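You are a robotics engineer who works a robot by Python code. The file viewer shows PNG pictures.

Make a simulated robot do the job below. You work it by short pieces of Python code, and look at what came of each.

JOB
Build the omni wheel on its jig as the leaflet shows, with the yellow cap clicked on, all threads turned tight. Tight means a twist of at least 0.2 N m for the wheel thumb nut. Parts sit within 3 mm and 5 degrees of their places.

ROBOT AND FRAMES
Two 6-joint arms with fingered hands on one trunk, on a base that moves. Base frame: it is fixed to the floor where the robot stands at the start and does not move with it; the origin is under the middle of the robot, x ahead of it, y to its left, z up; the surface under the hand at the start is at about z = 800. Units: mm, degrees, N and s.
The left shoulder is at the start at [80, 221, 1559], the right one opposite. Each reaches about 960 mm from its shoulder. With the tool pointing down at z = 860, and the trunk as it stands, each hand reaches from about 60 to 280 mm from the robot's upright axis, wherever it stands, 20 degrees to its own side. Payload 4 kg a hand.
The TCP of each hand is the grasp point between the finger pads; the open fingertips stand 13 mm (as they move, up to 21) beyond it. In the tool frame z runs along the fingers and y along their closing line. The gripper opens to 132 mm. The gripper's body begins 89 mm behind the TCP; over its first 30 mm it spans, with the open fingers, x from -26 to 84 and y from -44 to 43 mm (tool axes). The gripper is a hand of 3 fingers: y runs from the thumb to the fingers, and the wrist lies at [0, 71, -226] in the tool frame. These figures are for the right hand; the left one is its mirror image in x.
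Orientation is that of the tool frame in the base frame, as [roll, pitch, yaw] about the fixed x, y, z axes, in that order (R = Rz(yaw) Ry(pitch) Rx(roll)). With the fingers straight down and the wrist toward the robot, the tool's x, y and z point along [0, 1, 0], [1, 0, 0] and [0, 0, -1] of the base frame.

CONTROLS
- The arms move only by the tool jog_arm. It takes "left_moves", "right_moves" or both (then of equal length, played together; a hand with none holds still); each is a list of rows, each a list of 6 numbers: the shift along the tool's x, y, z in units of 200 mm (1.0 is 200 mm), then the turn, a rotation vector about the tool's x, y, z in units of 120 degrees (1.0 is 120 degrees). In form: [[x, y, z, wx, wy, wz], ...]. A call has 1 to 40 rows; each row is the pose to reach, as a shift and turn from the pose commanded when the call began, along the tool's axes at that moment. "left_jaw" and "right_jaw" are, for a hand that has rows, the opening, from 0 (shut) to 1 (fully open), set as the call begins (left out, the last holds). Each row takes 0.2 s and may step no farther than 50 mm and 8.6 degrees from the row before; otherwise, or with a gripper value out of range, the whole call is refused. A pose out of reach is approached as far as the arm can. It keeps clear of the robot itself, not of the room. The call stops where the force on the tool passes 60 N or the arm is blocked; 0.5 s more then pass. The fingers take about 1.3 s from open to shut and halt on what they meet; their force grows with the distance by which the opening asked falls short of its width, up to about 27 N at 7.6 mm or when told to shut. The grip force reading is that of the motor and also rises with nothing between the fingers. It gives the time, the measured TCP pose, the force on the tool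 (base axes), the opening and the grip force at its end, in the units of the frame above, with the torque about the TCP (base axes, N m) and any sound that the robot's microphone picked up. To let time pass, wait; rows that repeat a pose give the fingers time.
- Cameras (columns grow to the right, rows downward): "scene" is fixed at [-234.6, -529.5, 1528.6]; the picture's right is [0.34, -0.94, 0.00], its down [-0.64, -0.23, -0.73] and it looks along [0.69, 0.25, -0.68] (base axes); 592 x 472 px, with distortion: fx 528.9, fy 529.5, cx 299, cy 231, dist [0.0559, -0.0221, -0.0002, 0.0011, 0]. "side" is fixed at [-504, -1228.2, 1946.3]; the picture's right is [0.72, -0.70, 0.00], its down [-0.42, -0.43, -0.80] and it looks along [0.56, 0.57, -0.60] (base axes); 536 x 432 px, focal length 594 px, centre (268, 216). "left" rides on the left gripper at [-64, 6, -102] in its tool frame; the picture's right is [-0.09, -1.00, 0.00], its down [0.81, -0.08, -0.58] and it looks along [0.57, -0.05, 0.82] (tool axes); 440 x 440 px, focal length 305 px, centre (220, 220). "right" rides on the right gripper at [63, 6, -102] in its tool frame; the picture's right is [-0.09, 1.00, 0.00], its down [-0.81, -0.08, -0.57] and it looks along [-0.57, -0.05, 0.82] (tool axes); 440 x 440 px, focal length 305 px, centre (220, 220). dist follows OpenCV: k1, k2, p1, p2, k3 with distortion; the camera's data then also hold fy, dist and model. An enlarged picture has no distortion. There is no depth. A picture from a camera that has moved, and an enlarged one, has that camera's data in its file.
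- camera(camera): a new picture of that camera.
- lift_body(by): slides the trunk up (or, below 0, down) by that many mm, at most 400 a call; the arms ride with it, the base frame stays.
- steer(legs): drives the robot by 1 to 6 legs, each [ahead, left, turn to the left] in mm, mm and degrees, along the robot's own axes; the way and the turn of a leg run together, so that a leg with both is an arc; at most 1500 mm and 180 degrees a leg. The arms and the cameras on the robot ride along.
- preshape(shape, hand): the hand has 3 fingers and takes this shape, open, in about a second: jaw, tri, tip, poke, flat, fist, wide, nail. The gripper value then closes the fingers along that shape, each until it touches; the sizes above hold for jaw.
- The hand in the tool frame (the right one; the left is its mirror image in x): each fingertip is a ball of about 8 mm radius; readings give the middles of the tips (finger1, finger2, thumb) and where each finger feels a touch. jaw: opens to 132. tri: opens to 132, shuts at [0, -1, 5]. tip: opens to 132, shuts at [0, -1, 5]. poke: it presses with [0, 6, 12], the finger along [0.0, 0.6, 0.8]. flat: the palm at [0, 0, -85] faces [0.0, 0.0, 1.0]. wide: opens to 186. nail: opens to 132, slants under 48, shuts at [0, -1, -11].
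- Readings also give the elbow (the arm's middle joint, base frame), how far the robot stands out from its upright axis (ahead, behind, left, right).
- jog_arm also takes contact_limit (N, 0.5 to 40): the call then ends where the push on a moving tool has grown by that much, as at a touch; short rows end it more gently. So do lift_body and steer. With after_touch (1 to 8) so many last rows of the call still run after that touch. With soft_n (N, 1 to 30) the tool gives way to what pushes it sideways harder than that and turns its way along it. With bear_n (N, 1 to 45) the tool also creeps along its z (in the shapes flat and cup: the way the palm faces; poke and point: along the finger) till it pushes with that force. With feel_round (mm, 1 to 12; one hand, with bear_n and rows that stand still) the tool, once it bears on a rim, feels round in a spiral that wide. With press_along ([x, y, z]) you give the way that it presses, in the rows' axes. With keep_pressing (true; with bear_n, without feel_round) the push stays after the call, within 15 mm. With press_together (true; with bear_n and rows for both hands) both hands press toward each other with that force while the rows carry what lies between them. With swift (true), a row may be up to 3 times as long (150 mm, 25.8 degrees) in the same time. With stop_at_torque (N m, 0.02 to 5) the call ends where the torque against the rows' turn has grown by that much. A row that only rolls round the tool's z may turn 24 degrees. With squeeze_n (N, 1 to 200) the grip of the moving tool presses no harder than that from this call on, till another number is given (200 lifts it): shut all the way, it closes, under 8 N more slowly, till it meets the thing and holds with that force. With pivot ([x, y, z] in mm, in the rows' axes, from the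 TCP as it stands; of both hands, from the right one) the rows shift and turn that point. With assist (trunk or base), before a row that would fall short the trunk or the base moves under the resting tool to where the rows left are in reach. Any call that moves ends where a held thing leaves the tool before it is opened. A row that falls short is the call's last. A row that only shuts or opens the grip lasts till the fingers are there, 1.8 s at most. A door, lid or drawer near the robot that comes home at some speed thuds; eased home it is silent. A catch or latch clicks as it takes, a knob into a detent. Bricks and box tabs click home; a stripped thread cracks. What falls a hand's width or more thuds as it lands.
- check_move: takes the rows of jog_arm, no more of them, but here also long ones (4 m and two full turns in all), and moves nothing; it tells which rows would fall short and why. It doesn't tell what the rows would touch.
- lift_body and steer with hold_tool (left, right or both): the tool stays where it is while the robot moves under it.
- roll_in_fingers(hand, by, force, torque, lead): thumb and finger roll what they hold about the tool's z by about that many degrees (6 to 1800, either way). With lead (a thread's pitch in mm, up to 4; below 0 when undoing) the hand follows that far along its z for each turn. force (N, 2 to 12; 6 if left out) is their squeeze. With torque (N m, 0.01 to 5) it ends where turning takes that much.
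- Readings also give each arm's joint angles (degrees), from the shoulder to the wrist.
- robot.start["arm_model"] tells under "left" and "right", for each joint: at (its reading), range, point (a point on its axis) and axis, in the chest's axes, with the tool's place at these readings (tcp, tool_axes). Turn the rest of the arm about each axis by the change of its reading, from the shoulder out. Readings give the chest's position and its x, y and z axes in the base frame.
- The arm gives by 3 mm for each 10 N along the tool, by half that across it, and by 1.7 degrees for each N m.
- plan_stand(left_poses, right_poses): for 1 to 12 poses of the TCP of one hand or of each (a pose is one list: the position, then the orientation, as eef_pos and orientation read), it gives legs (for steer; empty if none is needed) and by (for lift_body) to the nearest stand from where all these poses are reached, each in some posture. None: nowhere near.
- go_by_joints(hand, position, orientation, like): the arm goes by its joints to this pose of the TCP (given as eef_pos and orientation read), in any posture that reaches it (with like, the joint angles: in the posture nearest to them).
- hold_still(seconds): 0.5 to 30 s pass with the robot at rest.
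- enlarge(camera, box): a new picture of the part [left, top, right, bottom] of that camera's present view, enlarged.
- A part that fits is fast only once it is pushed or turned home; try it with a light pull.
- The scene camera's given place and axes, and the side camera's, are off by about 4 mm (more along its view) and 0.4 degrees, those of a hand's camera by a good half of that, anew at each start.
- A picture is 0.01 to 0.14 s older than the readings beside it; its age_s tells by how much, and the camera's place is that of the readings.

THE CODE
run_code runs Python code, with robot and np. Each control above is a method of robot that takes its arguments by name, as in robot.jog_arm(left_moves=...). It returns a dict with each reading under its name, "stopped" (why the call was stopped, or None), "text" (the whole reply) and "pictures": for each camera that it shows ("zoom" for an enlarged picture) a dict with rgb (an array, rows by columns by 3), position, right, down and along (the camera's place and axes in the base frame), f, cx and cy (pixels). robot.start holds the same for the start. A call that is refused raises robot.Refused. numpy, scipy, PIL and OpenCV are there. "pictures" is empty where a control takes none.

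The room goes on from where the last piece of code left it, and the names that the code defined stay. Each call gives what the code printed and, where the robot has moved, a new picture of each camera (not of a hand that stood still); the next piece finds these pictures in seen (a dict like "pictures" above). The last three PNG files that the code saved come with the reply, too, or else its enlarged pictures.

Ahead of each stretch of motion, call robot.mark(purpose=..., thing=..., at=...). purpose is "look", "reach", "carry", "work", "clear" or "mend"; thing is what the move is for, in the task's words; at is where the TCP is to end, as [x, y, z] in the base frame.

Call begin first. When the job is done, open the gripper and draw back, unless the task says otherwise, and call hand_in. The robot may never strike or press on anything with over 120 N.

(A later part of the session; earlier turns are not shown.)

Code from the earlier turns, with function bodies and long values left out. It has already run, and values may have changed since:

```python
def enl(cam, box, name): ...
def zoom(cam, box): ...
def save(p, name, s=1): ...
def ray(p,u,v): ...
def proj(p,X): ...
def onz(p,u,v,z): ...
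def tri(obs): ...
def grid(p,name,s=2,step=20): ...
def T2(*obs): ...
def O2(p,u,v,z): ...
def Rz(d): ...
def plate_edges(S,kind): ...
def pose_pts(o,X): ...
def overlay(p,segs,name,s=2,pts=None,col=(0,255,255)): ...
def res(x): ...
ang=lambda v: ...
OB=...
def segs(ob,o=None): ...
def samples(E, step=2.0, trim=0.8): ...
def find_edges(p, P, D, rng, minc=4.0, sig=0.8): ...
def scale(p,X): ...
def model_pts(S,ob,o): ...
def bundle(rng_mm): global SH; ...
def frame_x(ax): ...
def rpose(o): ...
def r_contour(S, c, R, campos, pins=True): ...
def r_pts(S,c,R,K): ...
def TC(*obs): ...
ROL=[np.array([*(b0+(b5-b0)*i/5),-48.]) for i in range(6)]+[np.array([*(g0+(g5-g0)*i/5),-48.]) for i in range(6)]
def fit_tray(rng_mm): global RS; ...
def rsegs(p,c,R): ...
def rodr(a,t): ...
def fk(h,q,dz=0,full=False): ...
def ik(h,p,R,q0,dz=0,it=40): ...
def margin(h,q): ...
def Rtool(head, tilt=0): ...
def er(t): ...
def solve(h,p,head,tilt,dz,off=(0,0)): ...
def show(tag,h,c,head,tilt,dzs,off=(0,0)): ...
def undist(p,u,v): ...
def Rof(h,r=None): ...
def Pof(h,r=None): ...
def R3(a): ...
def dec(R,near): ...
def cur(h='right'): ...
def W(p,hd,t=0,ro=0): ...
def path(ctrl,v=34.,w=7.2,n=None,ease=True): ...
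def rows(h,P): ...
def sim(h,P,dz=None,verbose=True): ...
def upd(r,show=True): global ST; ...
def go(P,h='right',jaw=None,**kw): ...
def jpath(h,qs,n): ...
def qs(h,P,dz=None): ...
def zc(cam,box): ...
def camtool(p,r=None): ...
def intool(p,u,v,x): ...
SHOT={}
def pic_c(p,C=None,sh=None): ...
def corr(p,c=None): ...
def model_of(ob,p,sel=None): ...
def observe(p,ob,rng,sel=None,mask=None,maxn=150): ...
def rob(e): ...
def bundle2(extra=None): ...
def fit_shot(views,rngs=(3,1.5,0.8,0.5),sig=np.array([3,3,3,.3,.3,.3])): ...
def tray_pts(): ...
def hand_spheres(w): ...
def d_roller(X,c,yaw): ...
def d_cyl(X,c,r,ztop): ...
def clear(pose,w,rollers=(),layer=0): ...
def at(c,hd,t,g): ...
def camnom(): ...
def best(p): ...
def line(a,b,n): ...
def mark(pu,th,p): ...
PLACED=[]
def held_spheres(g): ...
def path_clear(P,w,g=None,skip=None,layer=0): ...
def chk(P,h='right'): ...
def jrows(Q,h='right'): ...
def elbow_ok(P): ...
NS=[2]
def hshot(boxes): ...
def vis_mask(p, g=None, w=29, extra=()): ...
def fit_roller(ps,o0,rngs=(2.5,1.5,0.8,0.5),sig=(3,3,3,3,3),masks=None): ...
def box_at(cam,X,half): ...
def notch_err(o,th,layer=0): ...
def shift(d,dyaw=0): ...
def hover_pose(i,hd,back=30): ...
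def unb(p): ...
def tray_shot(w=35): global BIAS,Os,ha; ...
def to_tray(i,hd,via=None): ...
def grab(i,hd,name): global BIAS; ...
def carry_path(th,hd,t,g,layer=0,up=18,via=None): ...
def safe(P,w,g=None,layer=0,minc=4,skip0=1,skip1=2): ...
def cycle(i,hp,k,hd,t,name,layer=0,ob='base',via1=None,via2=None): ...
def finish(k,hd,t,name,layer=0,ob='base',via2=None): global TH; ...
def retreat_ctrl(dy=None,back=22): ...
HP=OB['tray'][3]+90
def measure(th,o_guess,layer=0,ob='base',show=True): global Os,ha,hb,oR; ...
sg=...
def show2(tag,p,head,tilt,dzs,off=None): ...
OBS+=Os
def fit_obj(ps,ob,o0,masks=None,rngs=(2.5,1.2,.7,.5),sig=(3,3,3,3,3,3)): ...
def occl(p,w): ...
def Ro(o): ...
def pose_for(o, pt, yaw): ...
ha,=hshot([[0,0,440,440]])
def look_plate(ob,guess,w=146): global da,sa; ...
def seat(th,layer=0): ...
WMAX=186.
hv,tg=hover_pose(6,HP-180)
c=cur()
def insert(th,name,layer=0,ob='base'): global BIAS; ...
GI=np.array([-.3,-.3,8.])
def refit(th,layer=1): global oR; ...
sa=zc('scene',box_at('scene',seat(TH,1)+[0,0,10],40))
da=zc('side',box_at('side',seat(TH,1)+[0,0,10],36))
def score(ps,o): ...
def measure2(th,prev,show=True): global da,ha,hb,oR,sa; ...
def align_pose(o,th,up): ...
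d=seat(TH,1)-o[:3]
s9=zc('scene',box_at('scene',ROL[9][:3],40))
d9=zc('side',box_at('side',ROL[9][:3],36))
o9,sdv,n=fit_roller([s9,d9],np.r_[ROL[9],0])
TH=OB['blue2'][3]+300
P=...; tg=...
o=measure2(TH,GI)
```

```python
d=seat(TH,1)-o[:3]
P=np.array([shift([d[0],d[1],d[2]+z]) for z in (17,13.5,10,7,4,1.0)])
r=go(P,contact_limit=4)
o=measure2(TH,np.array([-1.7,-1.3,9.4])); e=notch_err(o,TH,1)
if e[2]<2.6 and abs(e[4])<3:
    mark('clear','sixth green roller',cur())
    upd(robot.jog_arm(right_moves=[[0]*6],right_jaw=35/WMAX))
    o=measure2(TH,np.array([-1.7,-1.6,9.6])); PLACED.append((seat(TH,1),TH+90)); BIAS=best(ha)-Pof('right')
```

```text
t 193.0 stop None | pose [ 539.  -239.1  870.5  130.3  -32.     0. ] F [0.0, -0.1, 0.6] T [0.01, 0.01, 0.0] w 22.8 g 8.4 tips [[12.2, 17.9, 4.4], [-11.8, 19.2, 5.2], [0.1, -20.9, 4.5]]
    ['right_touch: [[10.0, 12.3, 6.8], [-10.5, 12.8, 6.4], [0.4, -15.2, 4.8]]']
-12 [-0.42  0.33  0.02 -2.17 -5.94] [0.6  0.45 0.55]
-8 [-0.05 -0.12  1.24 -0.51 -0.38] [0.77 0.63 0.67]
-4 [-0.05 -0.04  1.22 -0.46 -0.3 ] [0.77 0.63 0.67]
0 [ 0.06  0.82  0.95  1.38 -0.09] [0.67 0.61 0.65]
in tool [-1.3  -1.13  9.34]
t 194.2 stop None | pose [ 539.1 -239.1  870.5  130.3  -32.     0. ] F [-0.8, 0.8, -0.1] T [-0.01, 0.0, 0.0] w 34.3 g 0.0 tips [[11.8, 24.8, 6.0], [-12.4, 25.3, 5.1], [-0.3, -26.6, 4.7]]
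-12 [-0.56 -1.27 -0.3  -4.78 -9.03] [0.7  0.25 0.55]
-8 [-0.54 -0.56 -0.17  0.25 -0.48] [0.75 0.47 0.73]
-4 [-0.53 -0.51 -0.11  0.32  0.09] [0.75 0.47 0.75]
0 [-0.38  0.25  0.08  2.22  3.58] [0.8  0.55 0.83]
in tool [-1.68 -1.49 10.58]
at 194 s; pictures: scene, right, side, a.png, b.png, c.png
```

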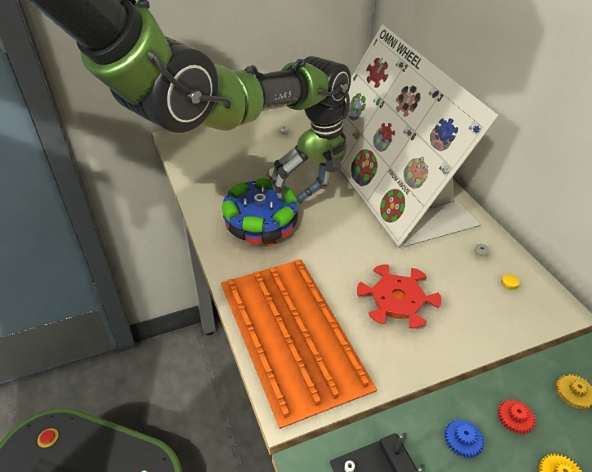

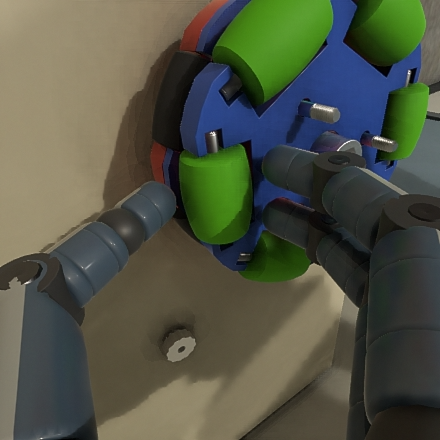

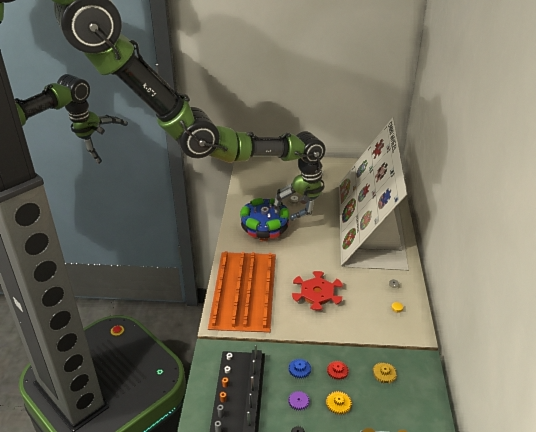

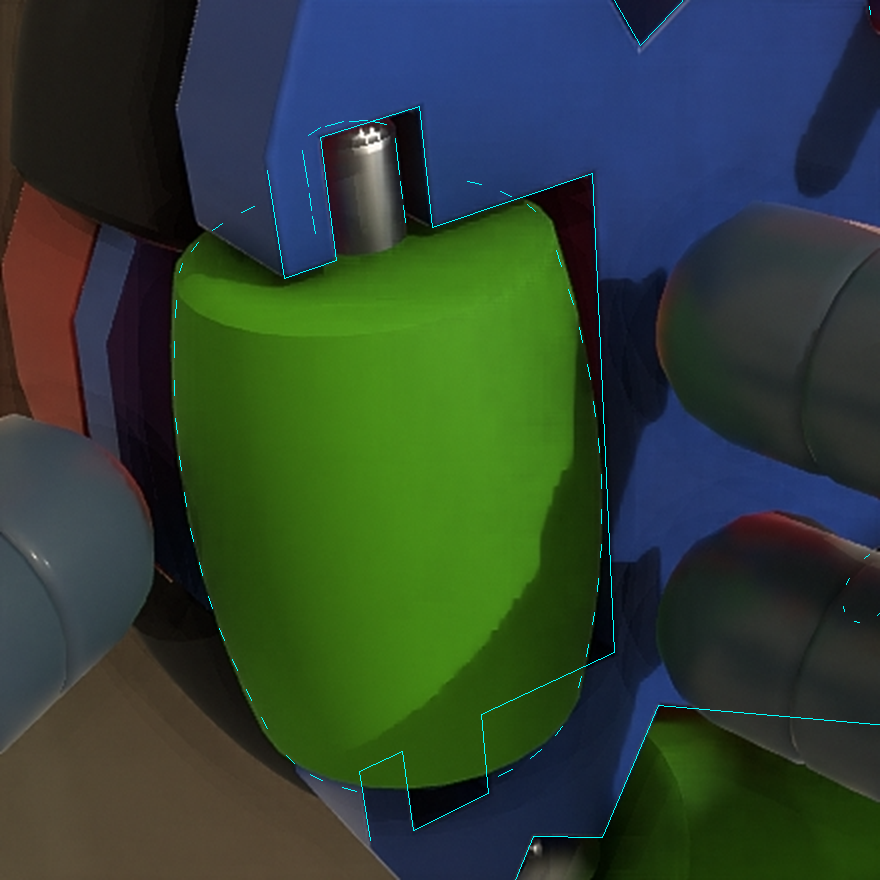

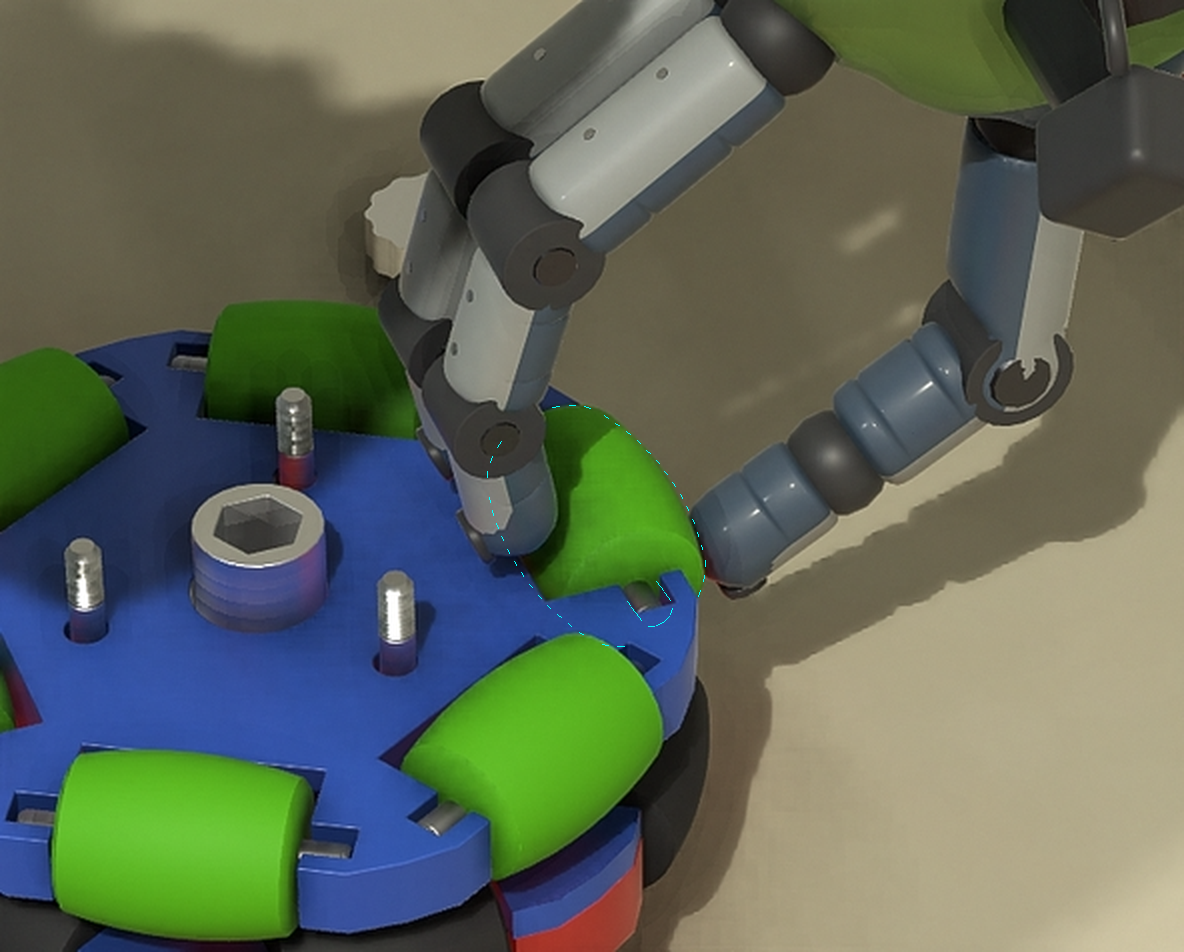

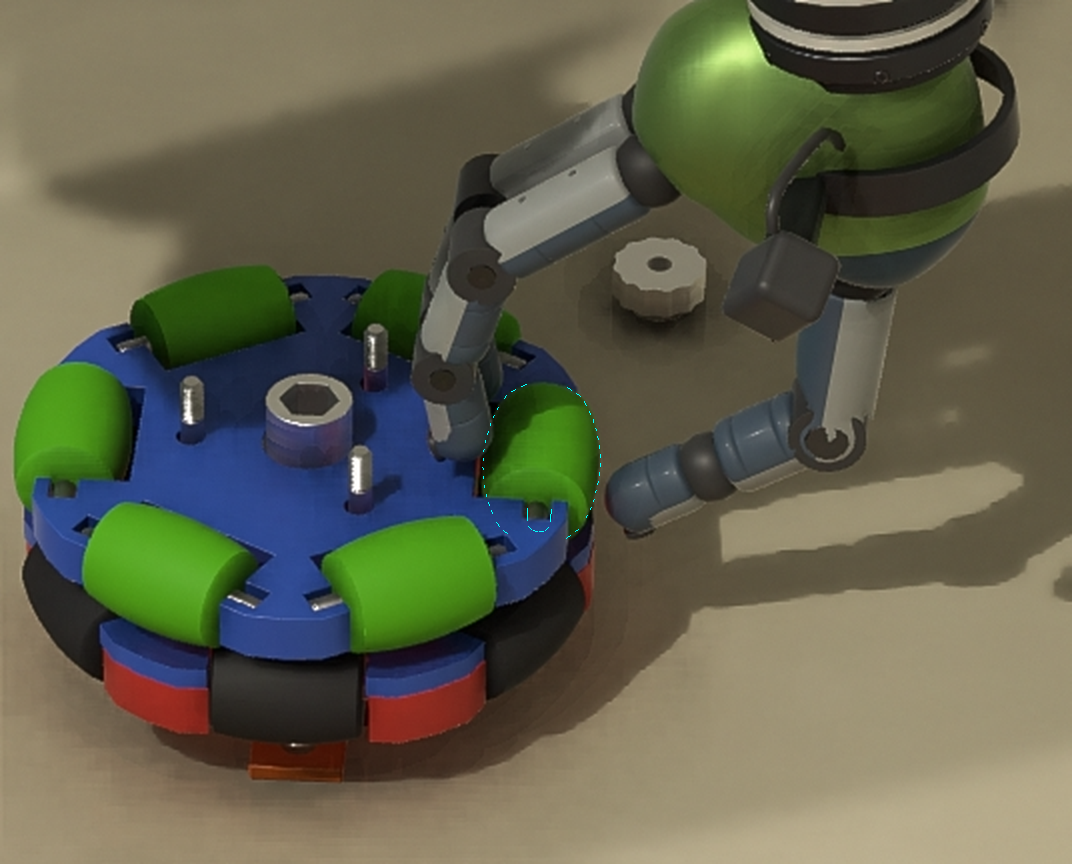

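```python
tp=OB['top']; HT=tp[3]+90; print(tp)
rc=retreat_ctrl()
P=path(rc+[rc[-1]+[-6,-14,20,-2,1,0]],v=22,ease=False); assert safe(P,35,None,1,minc=3)
mark('clear','sixth green roller',P[-1]); r=go(P)
hv=unb(W([tp[0],tp[1],852],HT,0)); c=cur()
P=path([c,c+[-35,-70,8,-6,8,0],hv+[8,20,45,2,-2,0],hv],v=28); sim('right',P); print(path_clear(P,160,None,None,1))
assert chk(P)
mark('reach','red top plate',W([tp[0],tp[1],815.5],HT,0)); r=go(P,jaw=160/WMAX)
ha,=hshot([[20,0,420,340]]); Os=fit_shot([(ha,'top',None,None)]); BIAS=best(ha)-Pof('right'); print(SHOT[NS[0]],BIAS)
overlay(ha,segs('top'),'a.png')
sa=zc('scene',[212,165,308,250]); da=zc('side',[228,182,303,248])
ob2,sdv,n=fit_obj([sa,da],'blue',np.r_[OB['blue2'],0,0],[vis_mask(sa),vis_mask(da)],rngs=(1,.6,.4)); print('blue now',ob2,OB['blue2'])
sg=[]
for c_,y in PLACED[6:]:
    o,sdv,n=fit_roller([sa,da],np.r_[c_,y,0],rngs=(1.2,.8,.5),sig=(1.5,1.5,1.5,1.5,1.5)); print(round(y-90),notch_err(o,y-90,1),n); sg+=rsegs(sa,*rpose(o))
overlay(sa,sg+list(segs('blue',ob2)),'b.png')
```

```text
[ 400.79 -492.21  820.21    9.54]
right rows 3 min margin 22 err 0.0 maxstep 5 q end [  23.   26.   57.   -4.  -76. -150.]
clear [11 22 36] elbow 47.4
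Traceback (most recent call last):
  File "code68", line 4, in <module>
    P=path(rc+[rc[-1]+[-6,-14,20,-2,1,0]],v=22,ease=False); assert safe(P,35,None,1,minc=3)
                                                                   ~~~~^^^^^^^^^^^^^^^^^^^^
  File "code41", line 37, in safe
    return pc[skip0:len(pc)-skip1].min()>=minc and em<1 and chk(P)
           ~~~~~~~~~~~~~~~~~~~~~~~~~~~^^
ValueError: zero-size array to reduction operation minimum which has no identity
at 194 s; pictures: none, as the robot has not moved
```

```python
P=path(rc+[rc[-1]+[-6,-14,20,-2,1,0]],n=4); print(path_clear(P,35,None,None,1)); assert chk(P)
mark('clear','sixth green roller',P[-1]); r=go(P)
hv=unb(W([tp[0],tp[1],852],HT,0)); c=cur()
P=path([c,c+[-35,-70,8,-6,8,0],hv+[8,20,45,2,-2,0],hv],v=28); sim('right',P); print(path_clear(P,160,None,None,1))
assert chk(P)
mark('reach','red top plate',W([tp[0],tp[1],815.5],HT,0)); r=go(P,jaw=160/WMAX)
ha,=hshot([[20,0,420,340]]); Os=fit_shot([(ha,'top',None,None)]); BIAS=best(ha)-Pof('right'); print(SHOT[NS[0]],BIAS)
overlay(ha,segs('top'),'a.png')
sa=zc('scene',[212,165,308,250]); da=zc('side',[228,182,303,248])
ob2,sdv,n=fit_obj([sa,da],'blue',np.r_[OB['blue2'],0,0],[vis_mask(sa),vis_mask(da)],rngs=(1,.6,.4)); print('blue now',ob2,OB['blue2'])
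sg=[]
for c_,y in PLACED[6:]:
    o,sdv,n=fit_roller([sa,da],np.r_[c_,y,0],rngs=(1.2,.8,.5),sig=(1.5,1.5,1.5,1.5,1.5)); print(round(y-90),notch_err(o,y-90,1),n); sg+=rsegs(sa,*rpose(o))
overlay(sa,sg+list(segs('blue',ob2)),'b.png')
```

```text
[ 5 16 29 36]
t 195.5 stop None | pose [ 541.5 -261.8  915.1  128.6  -30.9    0. ] F [0.0, 0.5, 0.9] T [0.01, 0.02, -0.01] w 34.3 g 0.1 tips [[12.0, 26.5, 6.8], [-12.4, 25.3, 5.1], [-0.3, -26.6, 4.7]]
right rows 13 min margin 22 err 0.0 maxstep 4 q end [  46.   13.   66.  -29.  -48. -132.]
[54 57 60 59 58 62 65 64 61 57 49 39 33]
t 198.7 stop None | pose [ 400.2 -492.7  851.7   99.2   -0.    -0. ] F [0.3, -0.6, -0.2] T [-0.02, -0.02, -0.02] w 159.0 g 0.1 tips [[11.4, 86.6, -3.3], [-11.8, 87.6, -3.8], [0.4, -88.4, -4.1]]
[-0.58  0.35  0.04  0.03  0.03 -0.08] [ 0.41 -0.86  0.03]
blue now [ 497.93 -189.    865.13   11.22    0.11    0.02] [ 498.19 -188.97  865.27   10.59]
11 [-0.34  0.   -0.23  0.59  0.38] [14, 24]
71 [-0.17 -0.25  0.41 -0.    0.22] [12, 15]
131 [ 0.3   0.81 -0.67  0.87 -0.11] [16, 34]
191 [ 0.18  0.72 -0.75  0.33  0.14] [51, 46]
251 [-0.34 -0.22 -0.56 -0.3   0.19] [45, 46]
311 [-0.47 -0.08 -0.05  0.43  0.4 ] [18, 26]
at 199 s; pictures: scene, right, side, a.png, b.png
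```

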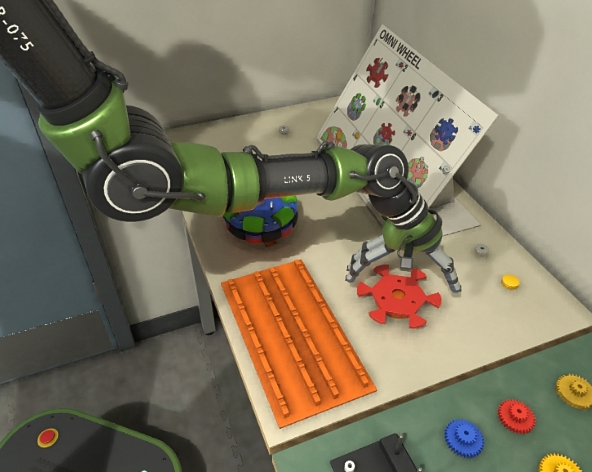

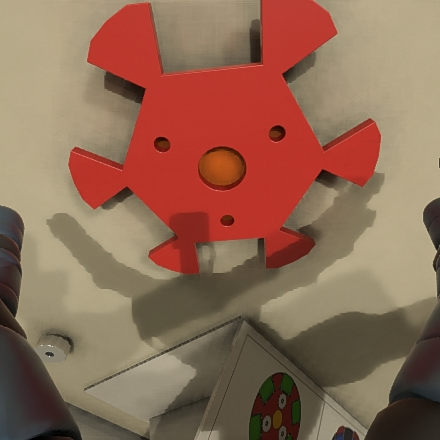

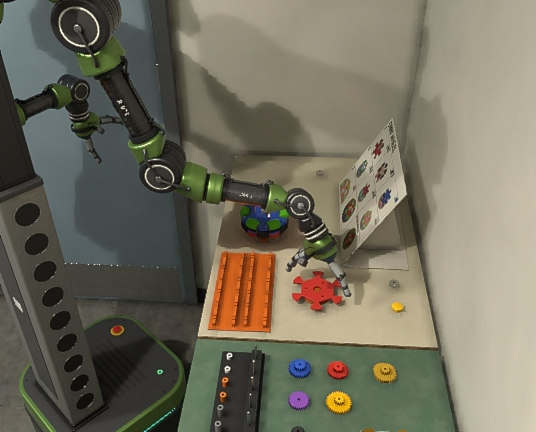

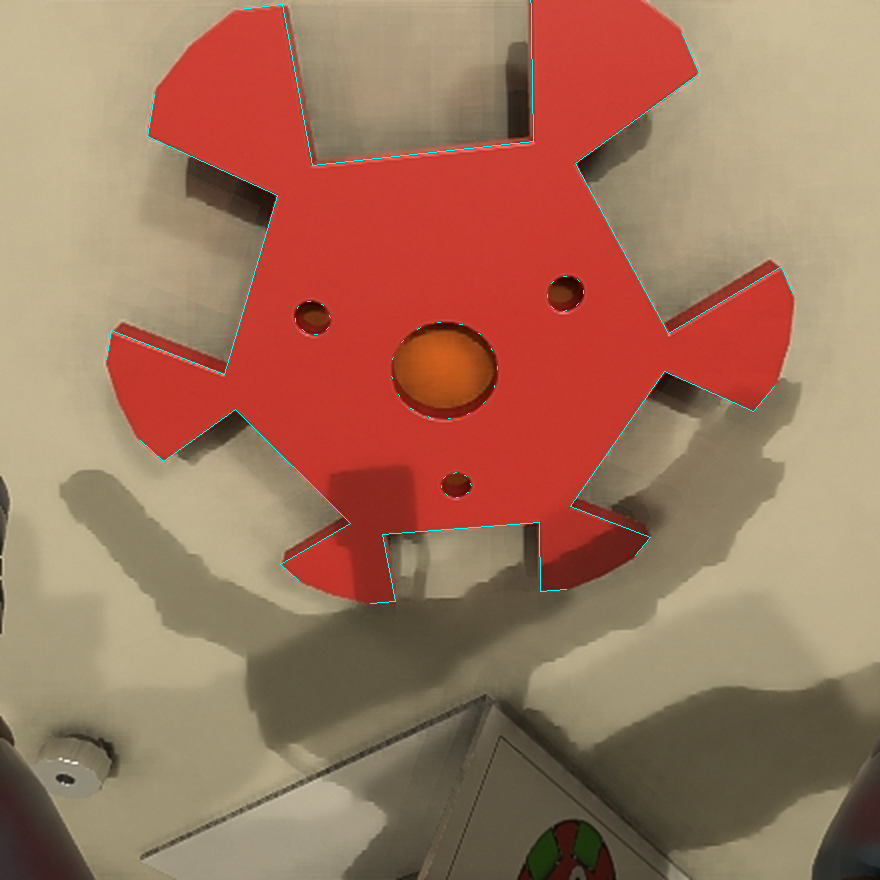

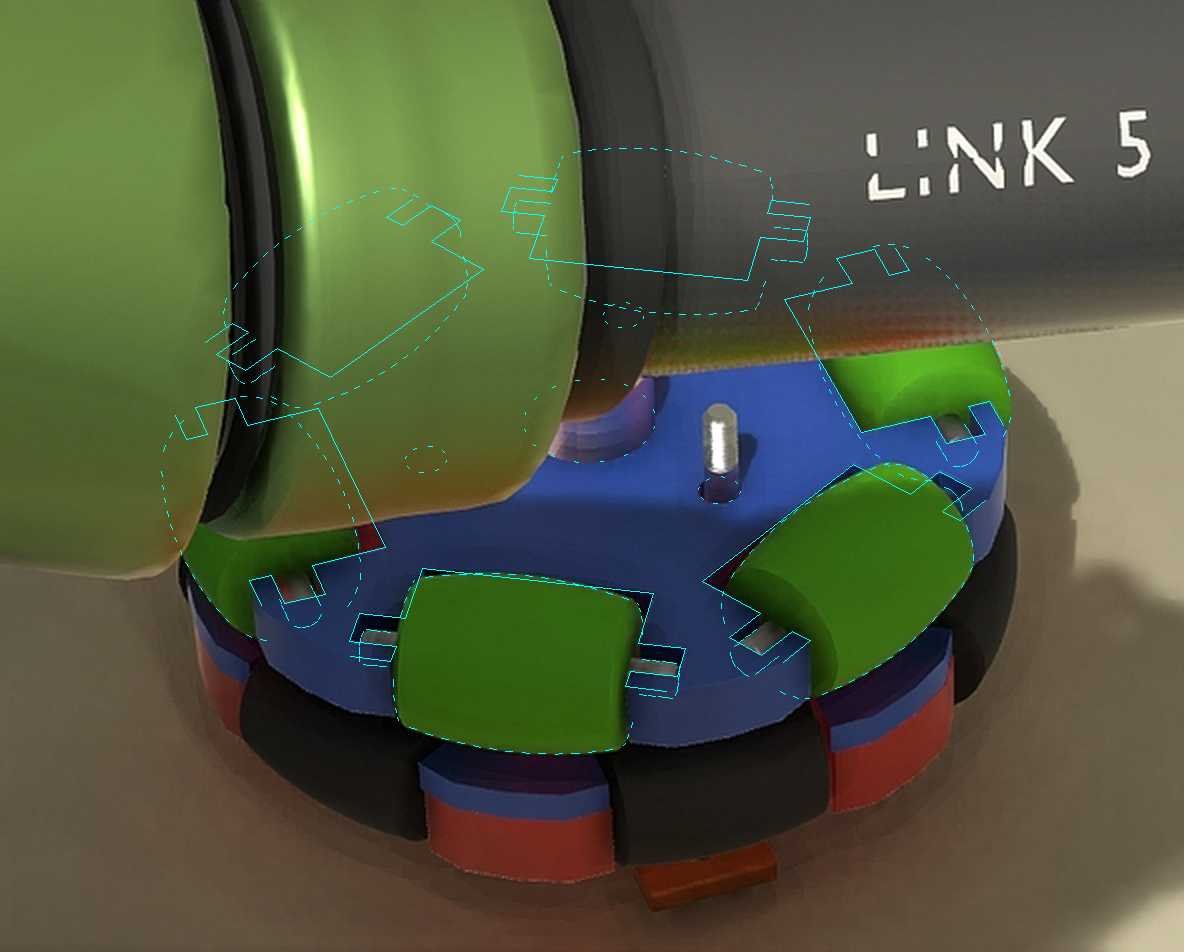

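```python
tg=W(np.array([tp[0],tp[1],tp[2]-4.7])+0.5*er(HT),HT,0)
r=go(path([cur(),unb(tg+[0,0,18,0,0,0]),unb(tg)],n=5),contact_limit=6)
ha,=hshot([[0,0,440,440]]); Os=fit_shot([(ha,'top',None,None)]); BIAS=best(ha)-Pof('right')
pin=Rof('right').T@(tp[:3]-best(ha)); print('plate in tool',pin)
if -8<pin[2]<-2.5 and np.abs(pin[:2]).max()<3:
    r=upd(robot.jog_arm(right_moves=[[0]*6],right_jaw=0,squeeze_n=9))
    ha,=hshot([[0,0,440,440]]); b=best(ha)
    o,sdv,n=fit_obj([ha],'top',np.r_[tp,0,0]); print(o,'in tool',Rof('right').T@(o[:3]-b))
    overlay(ha,segs('top',o),'a.png')
```

```text
t 200.7 stop None | pose [ 399.8 -490.6  813.7   99.7   -0.1    0. ] F [-0.1, -0.3, -0.3] T [0.03, -0.03, -0.04] w 159.0 g 0.0 tips [[11.4, 86.6, -3.3], [-11.8, 87.6, -3.8], [0.4, -88.4, -4.1]]
plate in tool [ 0.28 -0.96 -5.06]
t 202.4 stop None | pose [ 400.3 -491.4  815.3   99.7   -0.    -0. ] F [0.3, 1.2, 3.3] T [0.0, 0.0, -0.01] w 145.8 g 9.0 tips [[12.4, 78.8, 2.0], [-11.6, 78.8, 1.9], [-0.2, -81.9, -0.8]]
    ['right_touch: [[10.1, 71.9, -3.4], [-8.2, 72.3, -4.2], [1.3, -74.4, -4.0]]']
[ 400.03 -491.06  819.98    9.36    0.09   -0.1 ] in tool [ 0.46 -0.43 -4.14]
at 202 s; pictures: scene, right, side, a.png
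```

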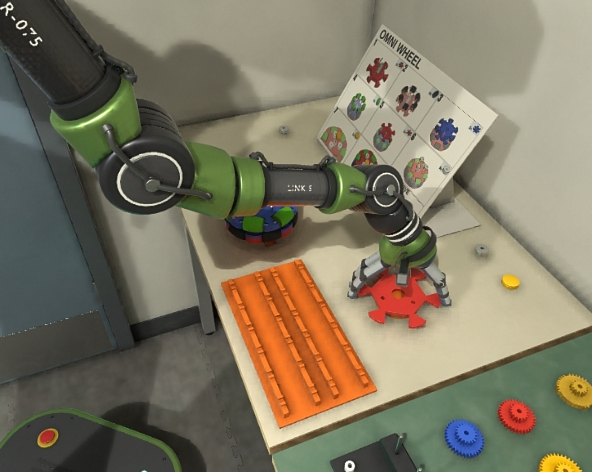

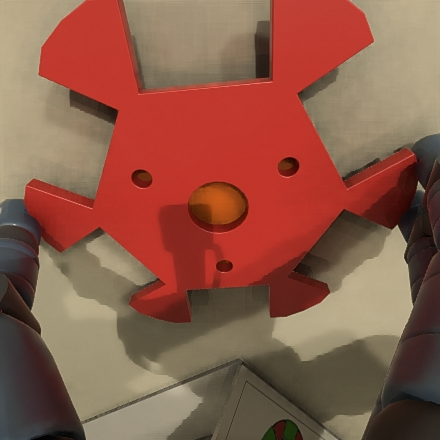

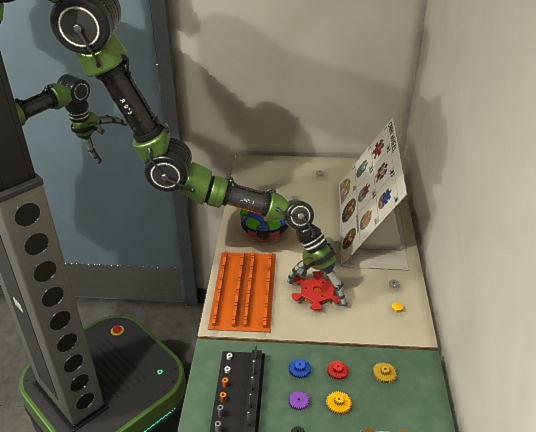

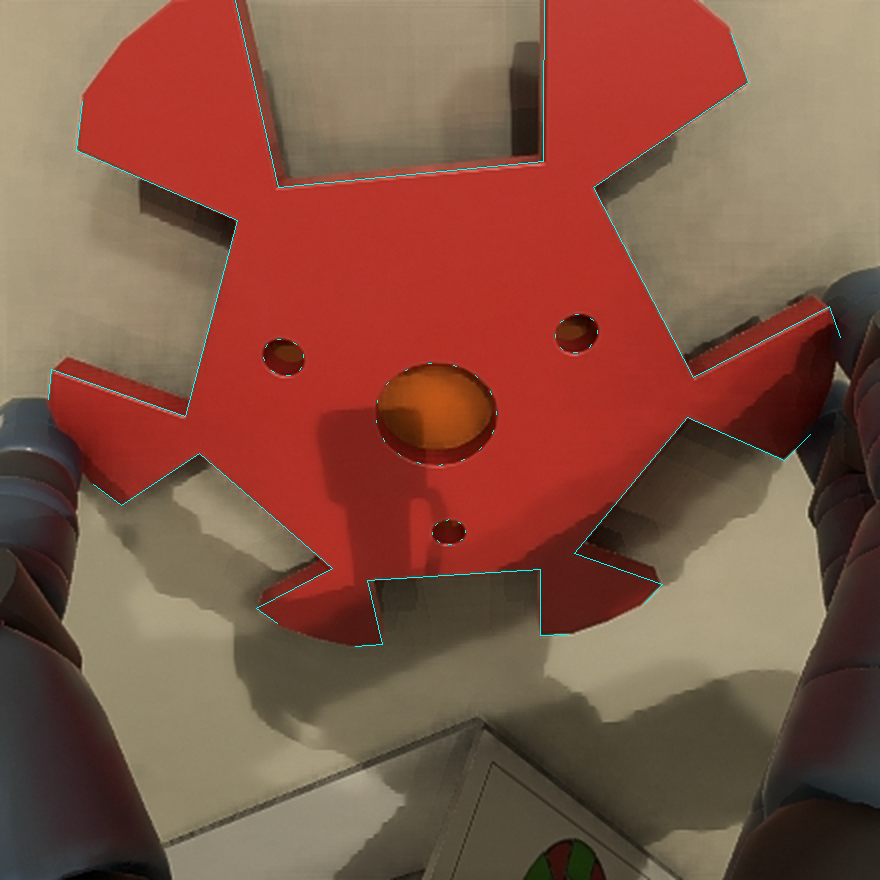

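```python
YT=11.4; CT_=np.array([498.25,-189.35])
tg=pose_for(o,[*CT_,898],YT); c=cur()
P=path([c,c+[0,0,55,0,0,0],np.r_[c[:2]+(tg[:2]-c[:2])*.15,915,c[3:]],np.r_[tg[:2]+(c[:2]-tg[:2])*.08,918,tg[3:]],tg+[0,0,14,0,0,0],tg],v=26)
print(path_clear(P,146,None,None,1)); sim('right',P); assert chk(P)
mark('carry','red top plate',tg-[0,0,28,0,0,0]); r=go(P)
ha,=hshot([[0,0,440,440]]); b=best(ha)
o3,sdv,n=fit_obj([ha],'top',np.r_[b+Rof('right')@[.4,-.4,-3.5],YT,0,0]); print('hand cam',o3,'in tool',Rof('right').T@(o3[:3]-b)); overlay(ha,segs('top',o3),'a.png')
o2=look_plate('top',o3)
```

```text
[ 4 22 46 65 78 85 73 53 37 29 29 26 20 23 22 17 12]
right rows 17 min margin 35 err 0.0 maxstep 7 q end [   3.    4.   84.  -39.  -79. -100.]
t 206.6 stop None | pose [ 499.3 -189.   894.4  101.5    0.3    0. ] F [-0.4, -0.4, -0.3] T [-0.02, 0.03, -0.01] w 145.3 g 9.0 tips [[11.9, 77.0, 2.6], [-12.1, 76.4, 3.4], [0.4, -82.8, -0.7]]
    ['right_touch: [[10.5, 71.0, -3.4], [-9.1, 70.4, -3.4], [0.8, -75.8, -3.0]]']
hand cam [ 499.37 -190.88  896.95   11.14   -0.42    0.78] in tool [ 0.56 -2.03 -3.35]
plate [ 499.07 -191.06  897.     11.18   -0.41    0.84] [271, 270] off jig [ 0.71 -1.5 ] -0.4855394299668667
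at 207 s; pictures: scene, right, side, a.png, b.png, c.png
```

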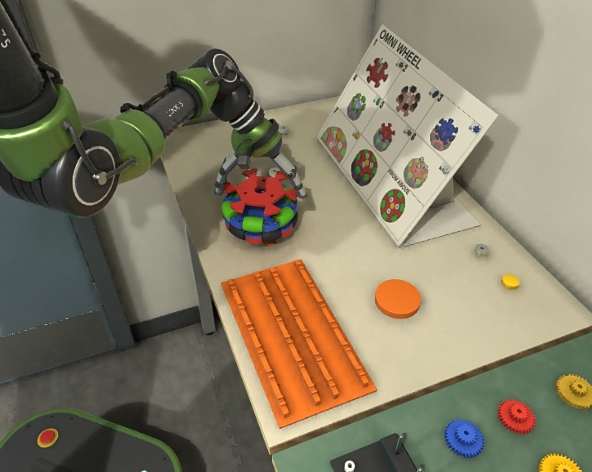

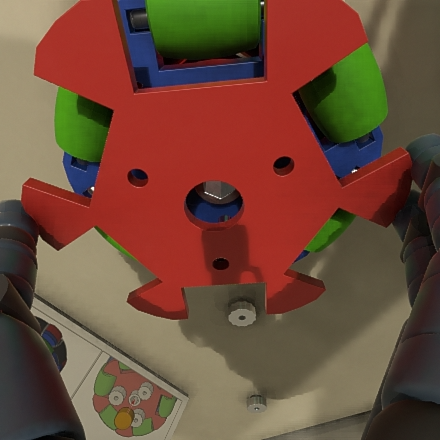

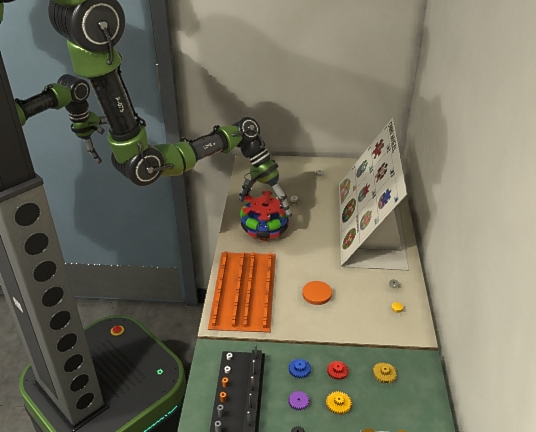

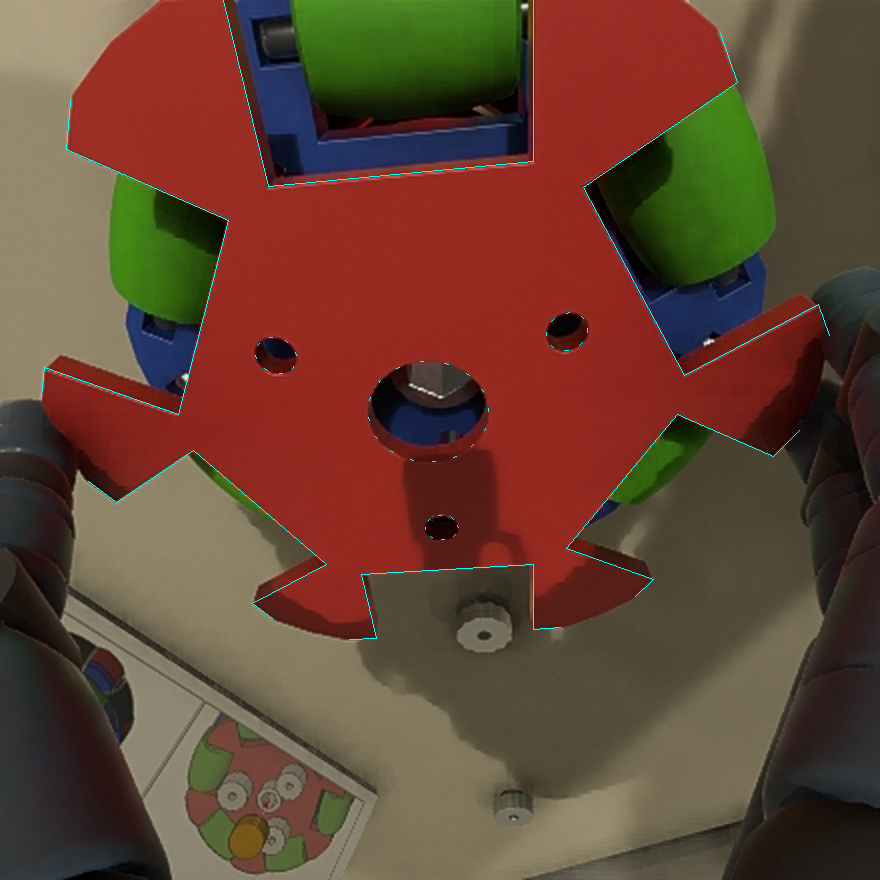

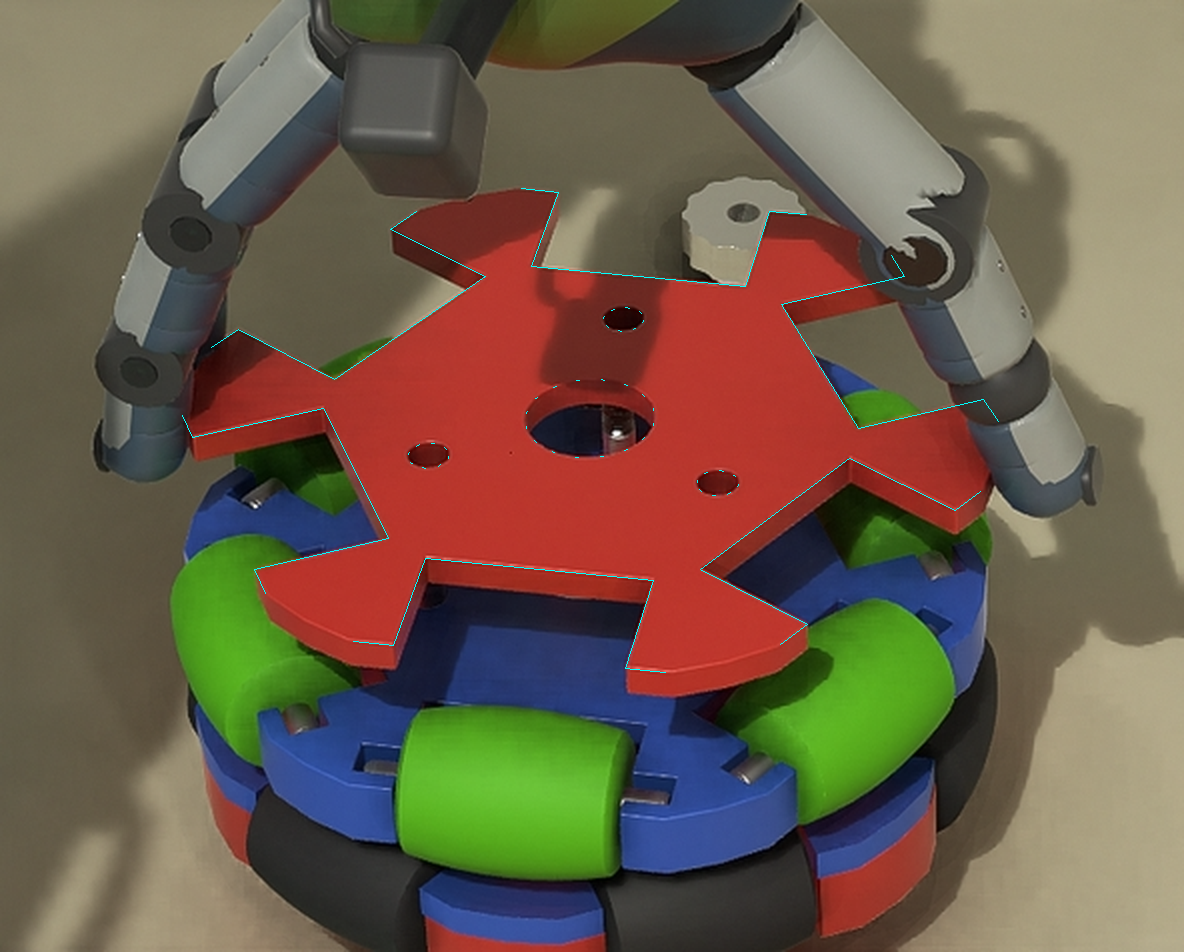

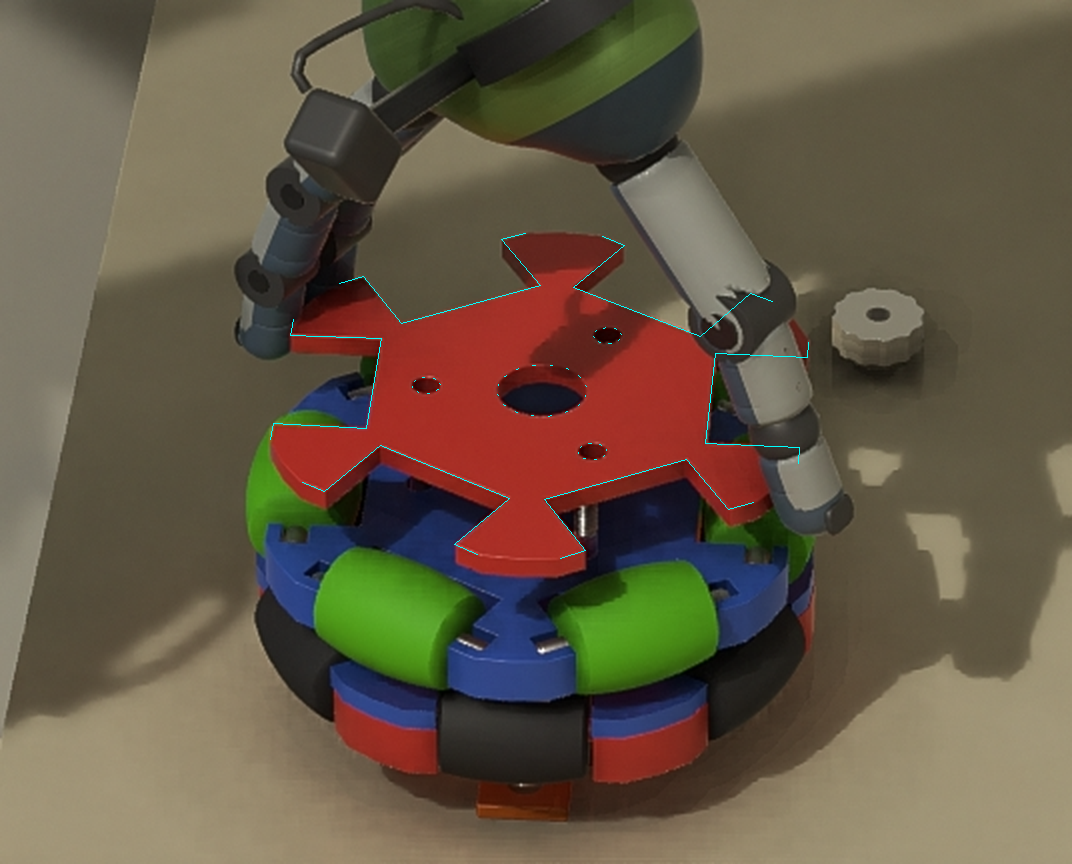

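```python
CT_=np.array([498.3,-189.45])
P=np.array([pose_for(o2,[*CT_,z],YT) for z in (896,894,891.5,889,887,885,883,881)])
r=go(P,contact_limit=3)
o2=look_plate('top',np.r_[CT_,Pof('right')[2]+3,YT,0,0])
```

```text
t 208.7 stop None | pose [ 497.7  -187.5   877.1   102.01   -0.4    -0.9 ] F [0.4, -0.7, -0.4] T [0.01, 0.02, 0.0] w 145.2 g 8.9 tips [[11.9, 77.0, 2.6], [-12.1, 76.4, 3.4], [0.4, -82.8, -0.7]]
    ['right_touch: [[10.1, 71.1, -3.3], [-9.7, 70.5, -2.7], [1.5, -74.4, -3.2]]']
plate [ 498.43 -189.81  880.86   11.66    0.3    -0.11] [253, 258] off jig [ 0.06 -0.25] 0.003236410115578181
at 209 s; pictures: scene, right, side, b.png, c.png
```

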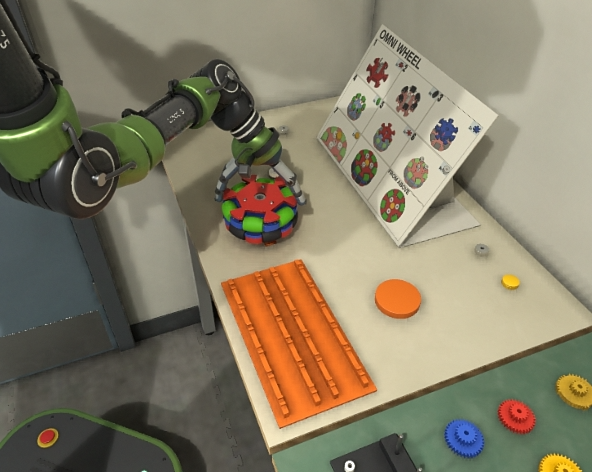

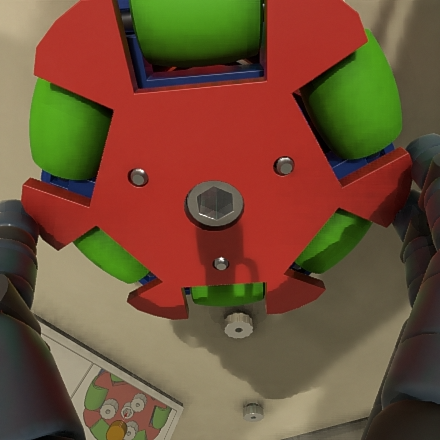

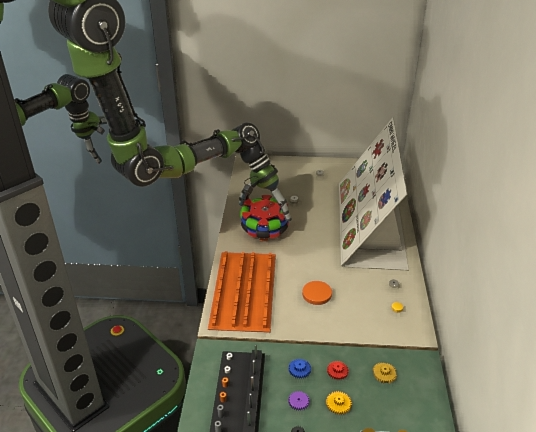

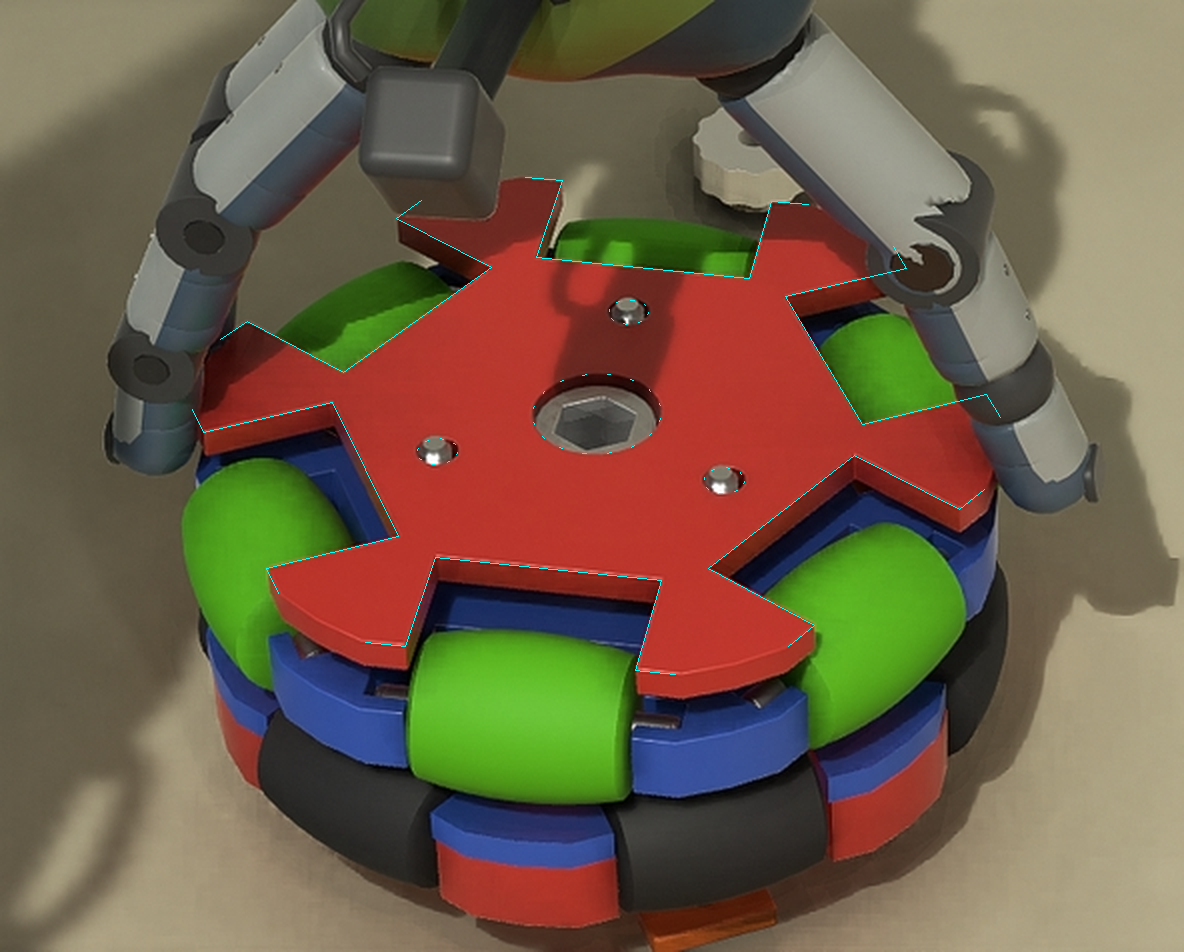

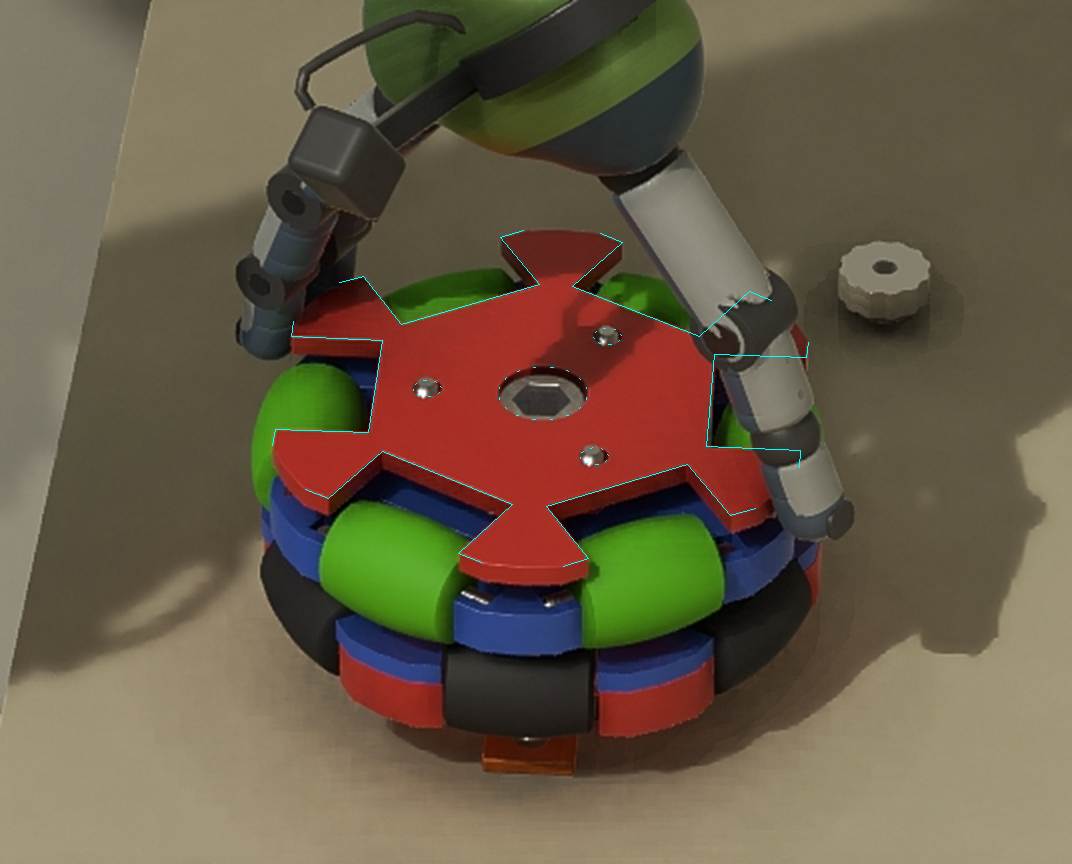

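```python
P=np.array([shift([-.2,.45,-z],-.25) for z in (1.5,3.5,5.5,7.5,9.3,10.8)])
r=go(P,contact_limit=4)
o2=look_plate('top',np.r_[CT_,max(870.2,Pof('right')[2]+3),YT,0,0])
```

```text
t 210.1 stop stopped in row 4 (right hand): the force on the tool changed by as much as was asked; the commanded pose now lies on the row's line, as far along as the tool got | pose [ 497.2  -187.5   875.1   102.01   -0.4    -0.9 ] F [1.2, 0.1, 0.2] T [-0.02, 0.02, -0.02] w 144.8 g 9.1 tips [[11.9, 77.0, 2.6], [-12.1, 76.4, 3.4], [0.4, -82.8, -0.7]]
    ['right_touch: [[10.2, 71.4, -2.3], [-9.0, 69.9, -2.7], [1.9, -75.3, -3.5]]']
plate [ 497.69 -189.49  878.22   11.65    0.39   -0.16] [255, 257] off jig [-0.68  0.07] -0.011563756656219226
at 210 s; pictures: scene, side, b.png, c.png
```

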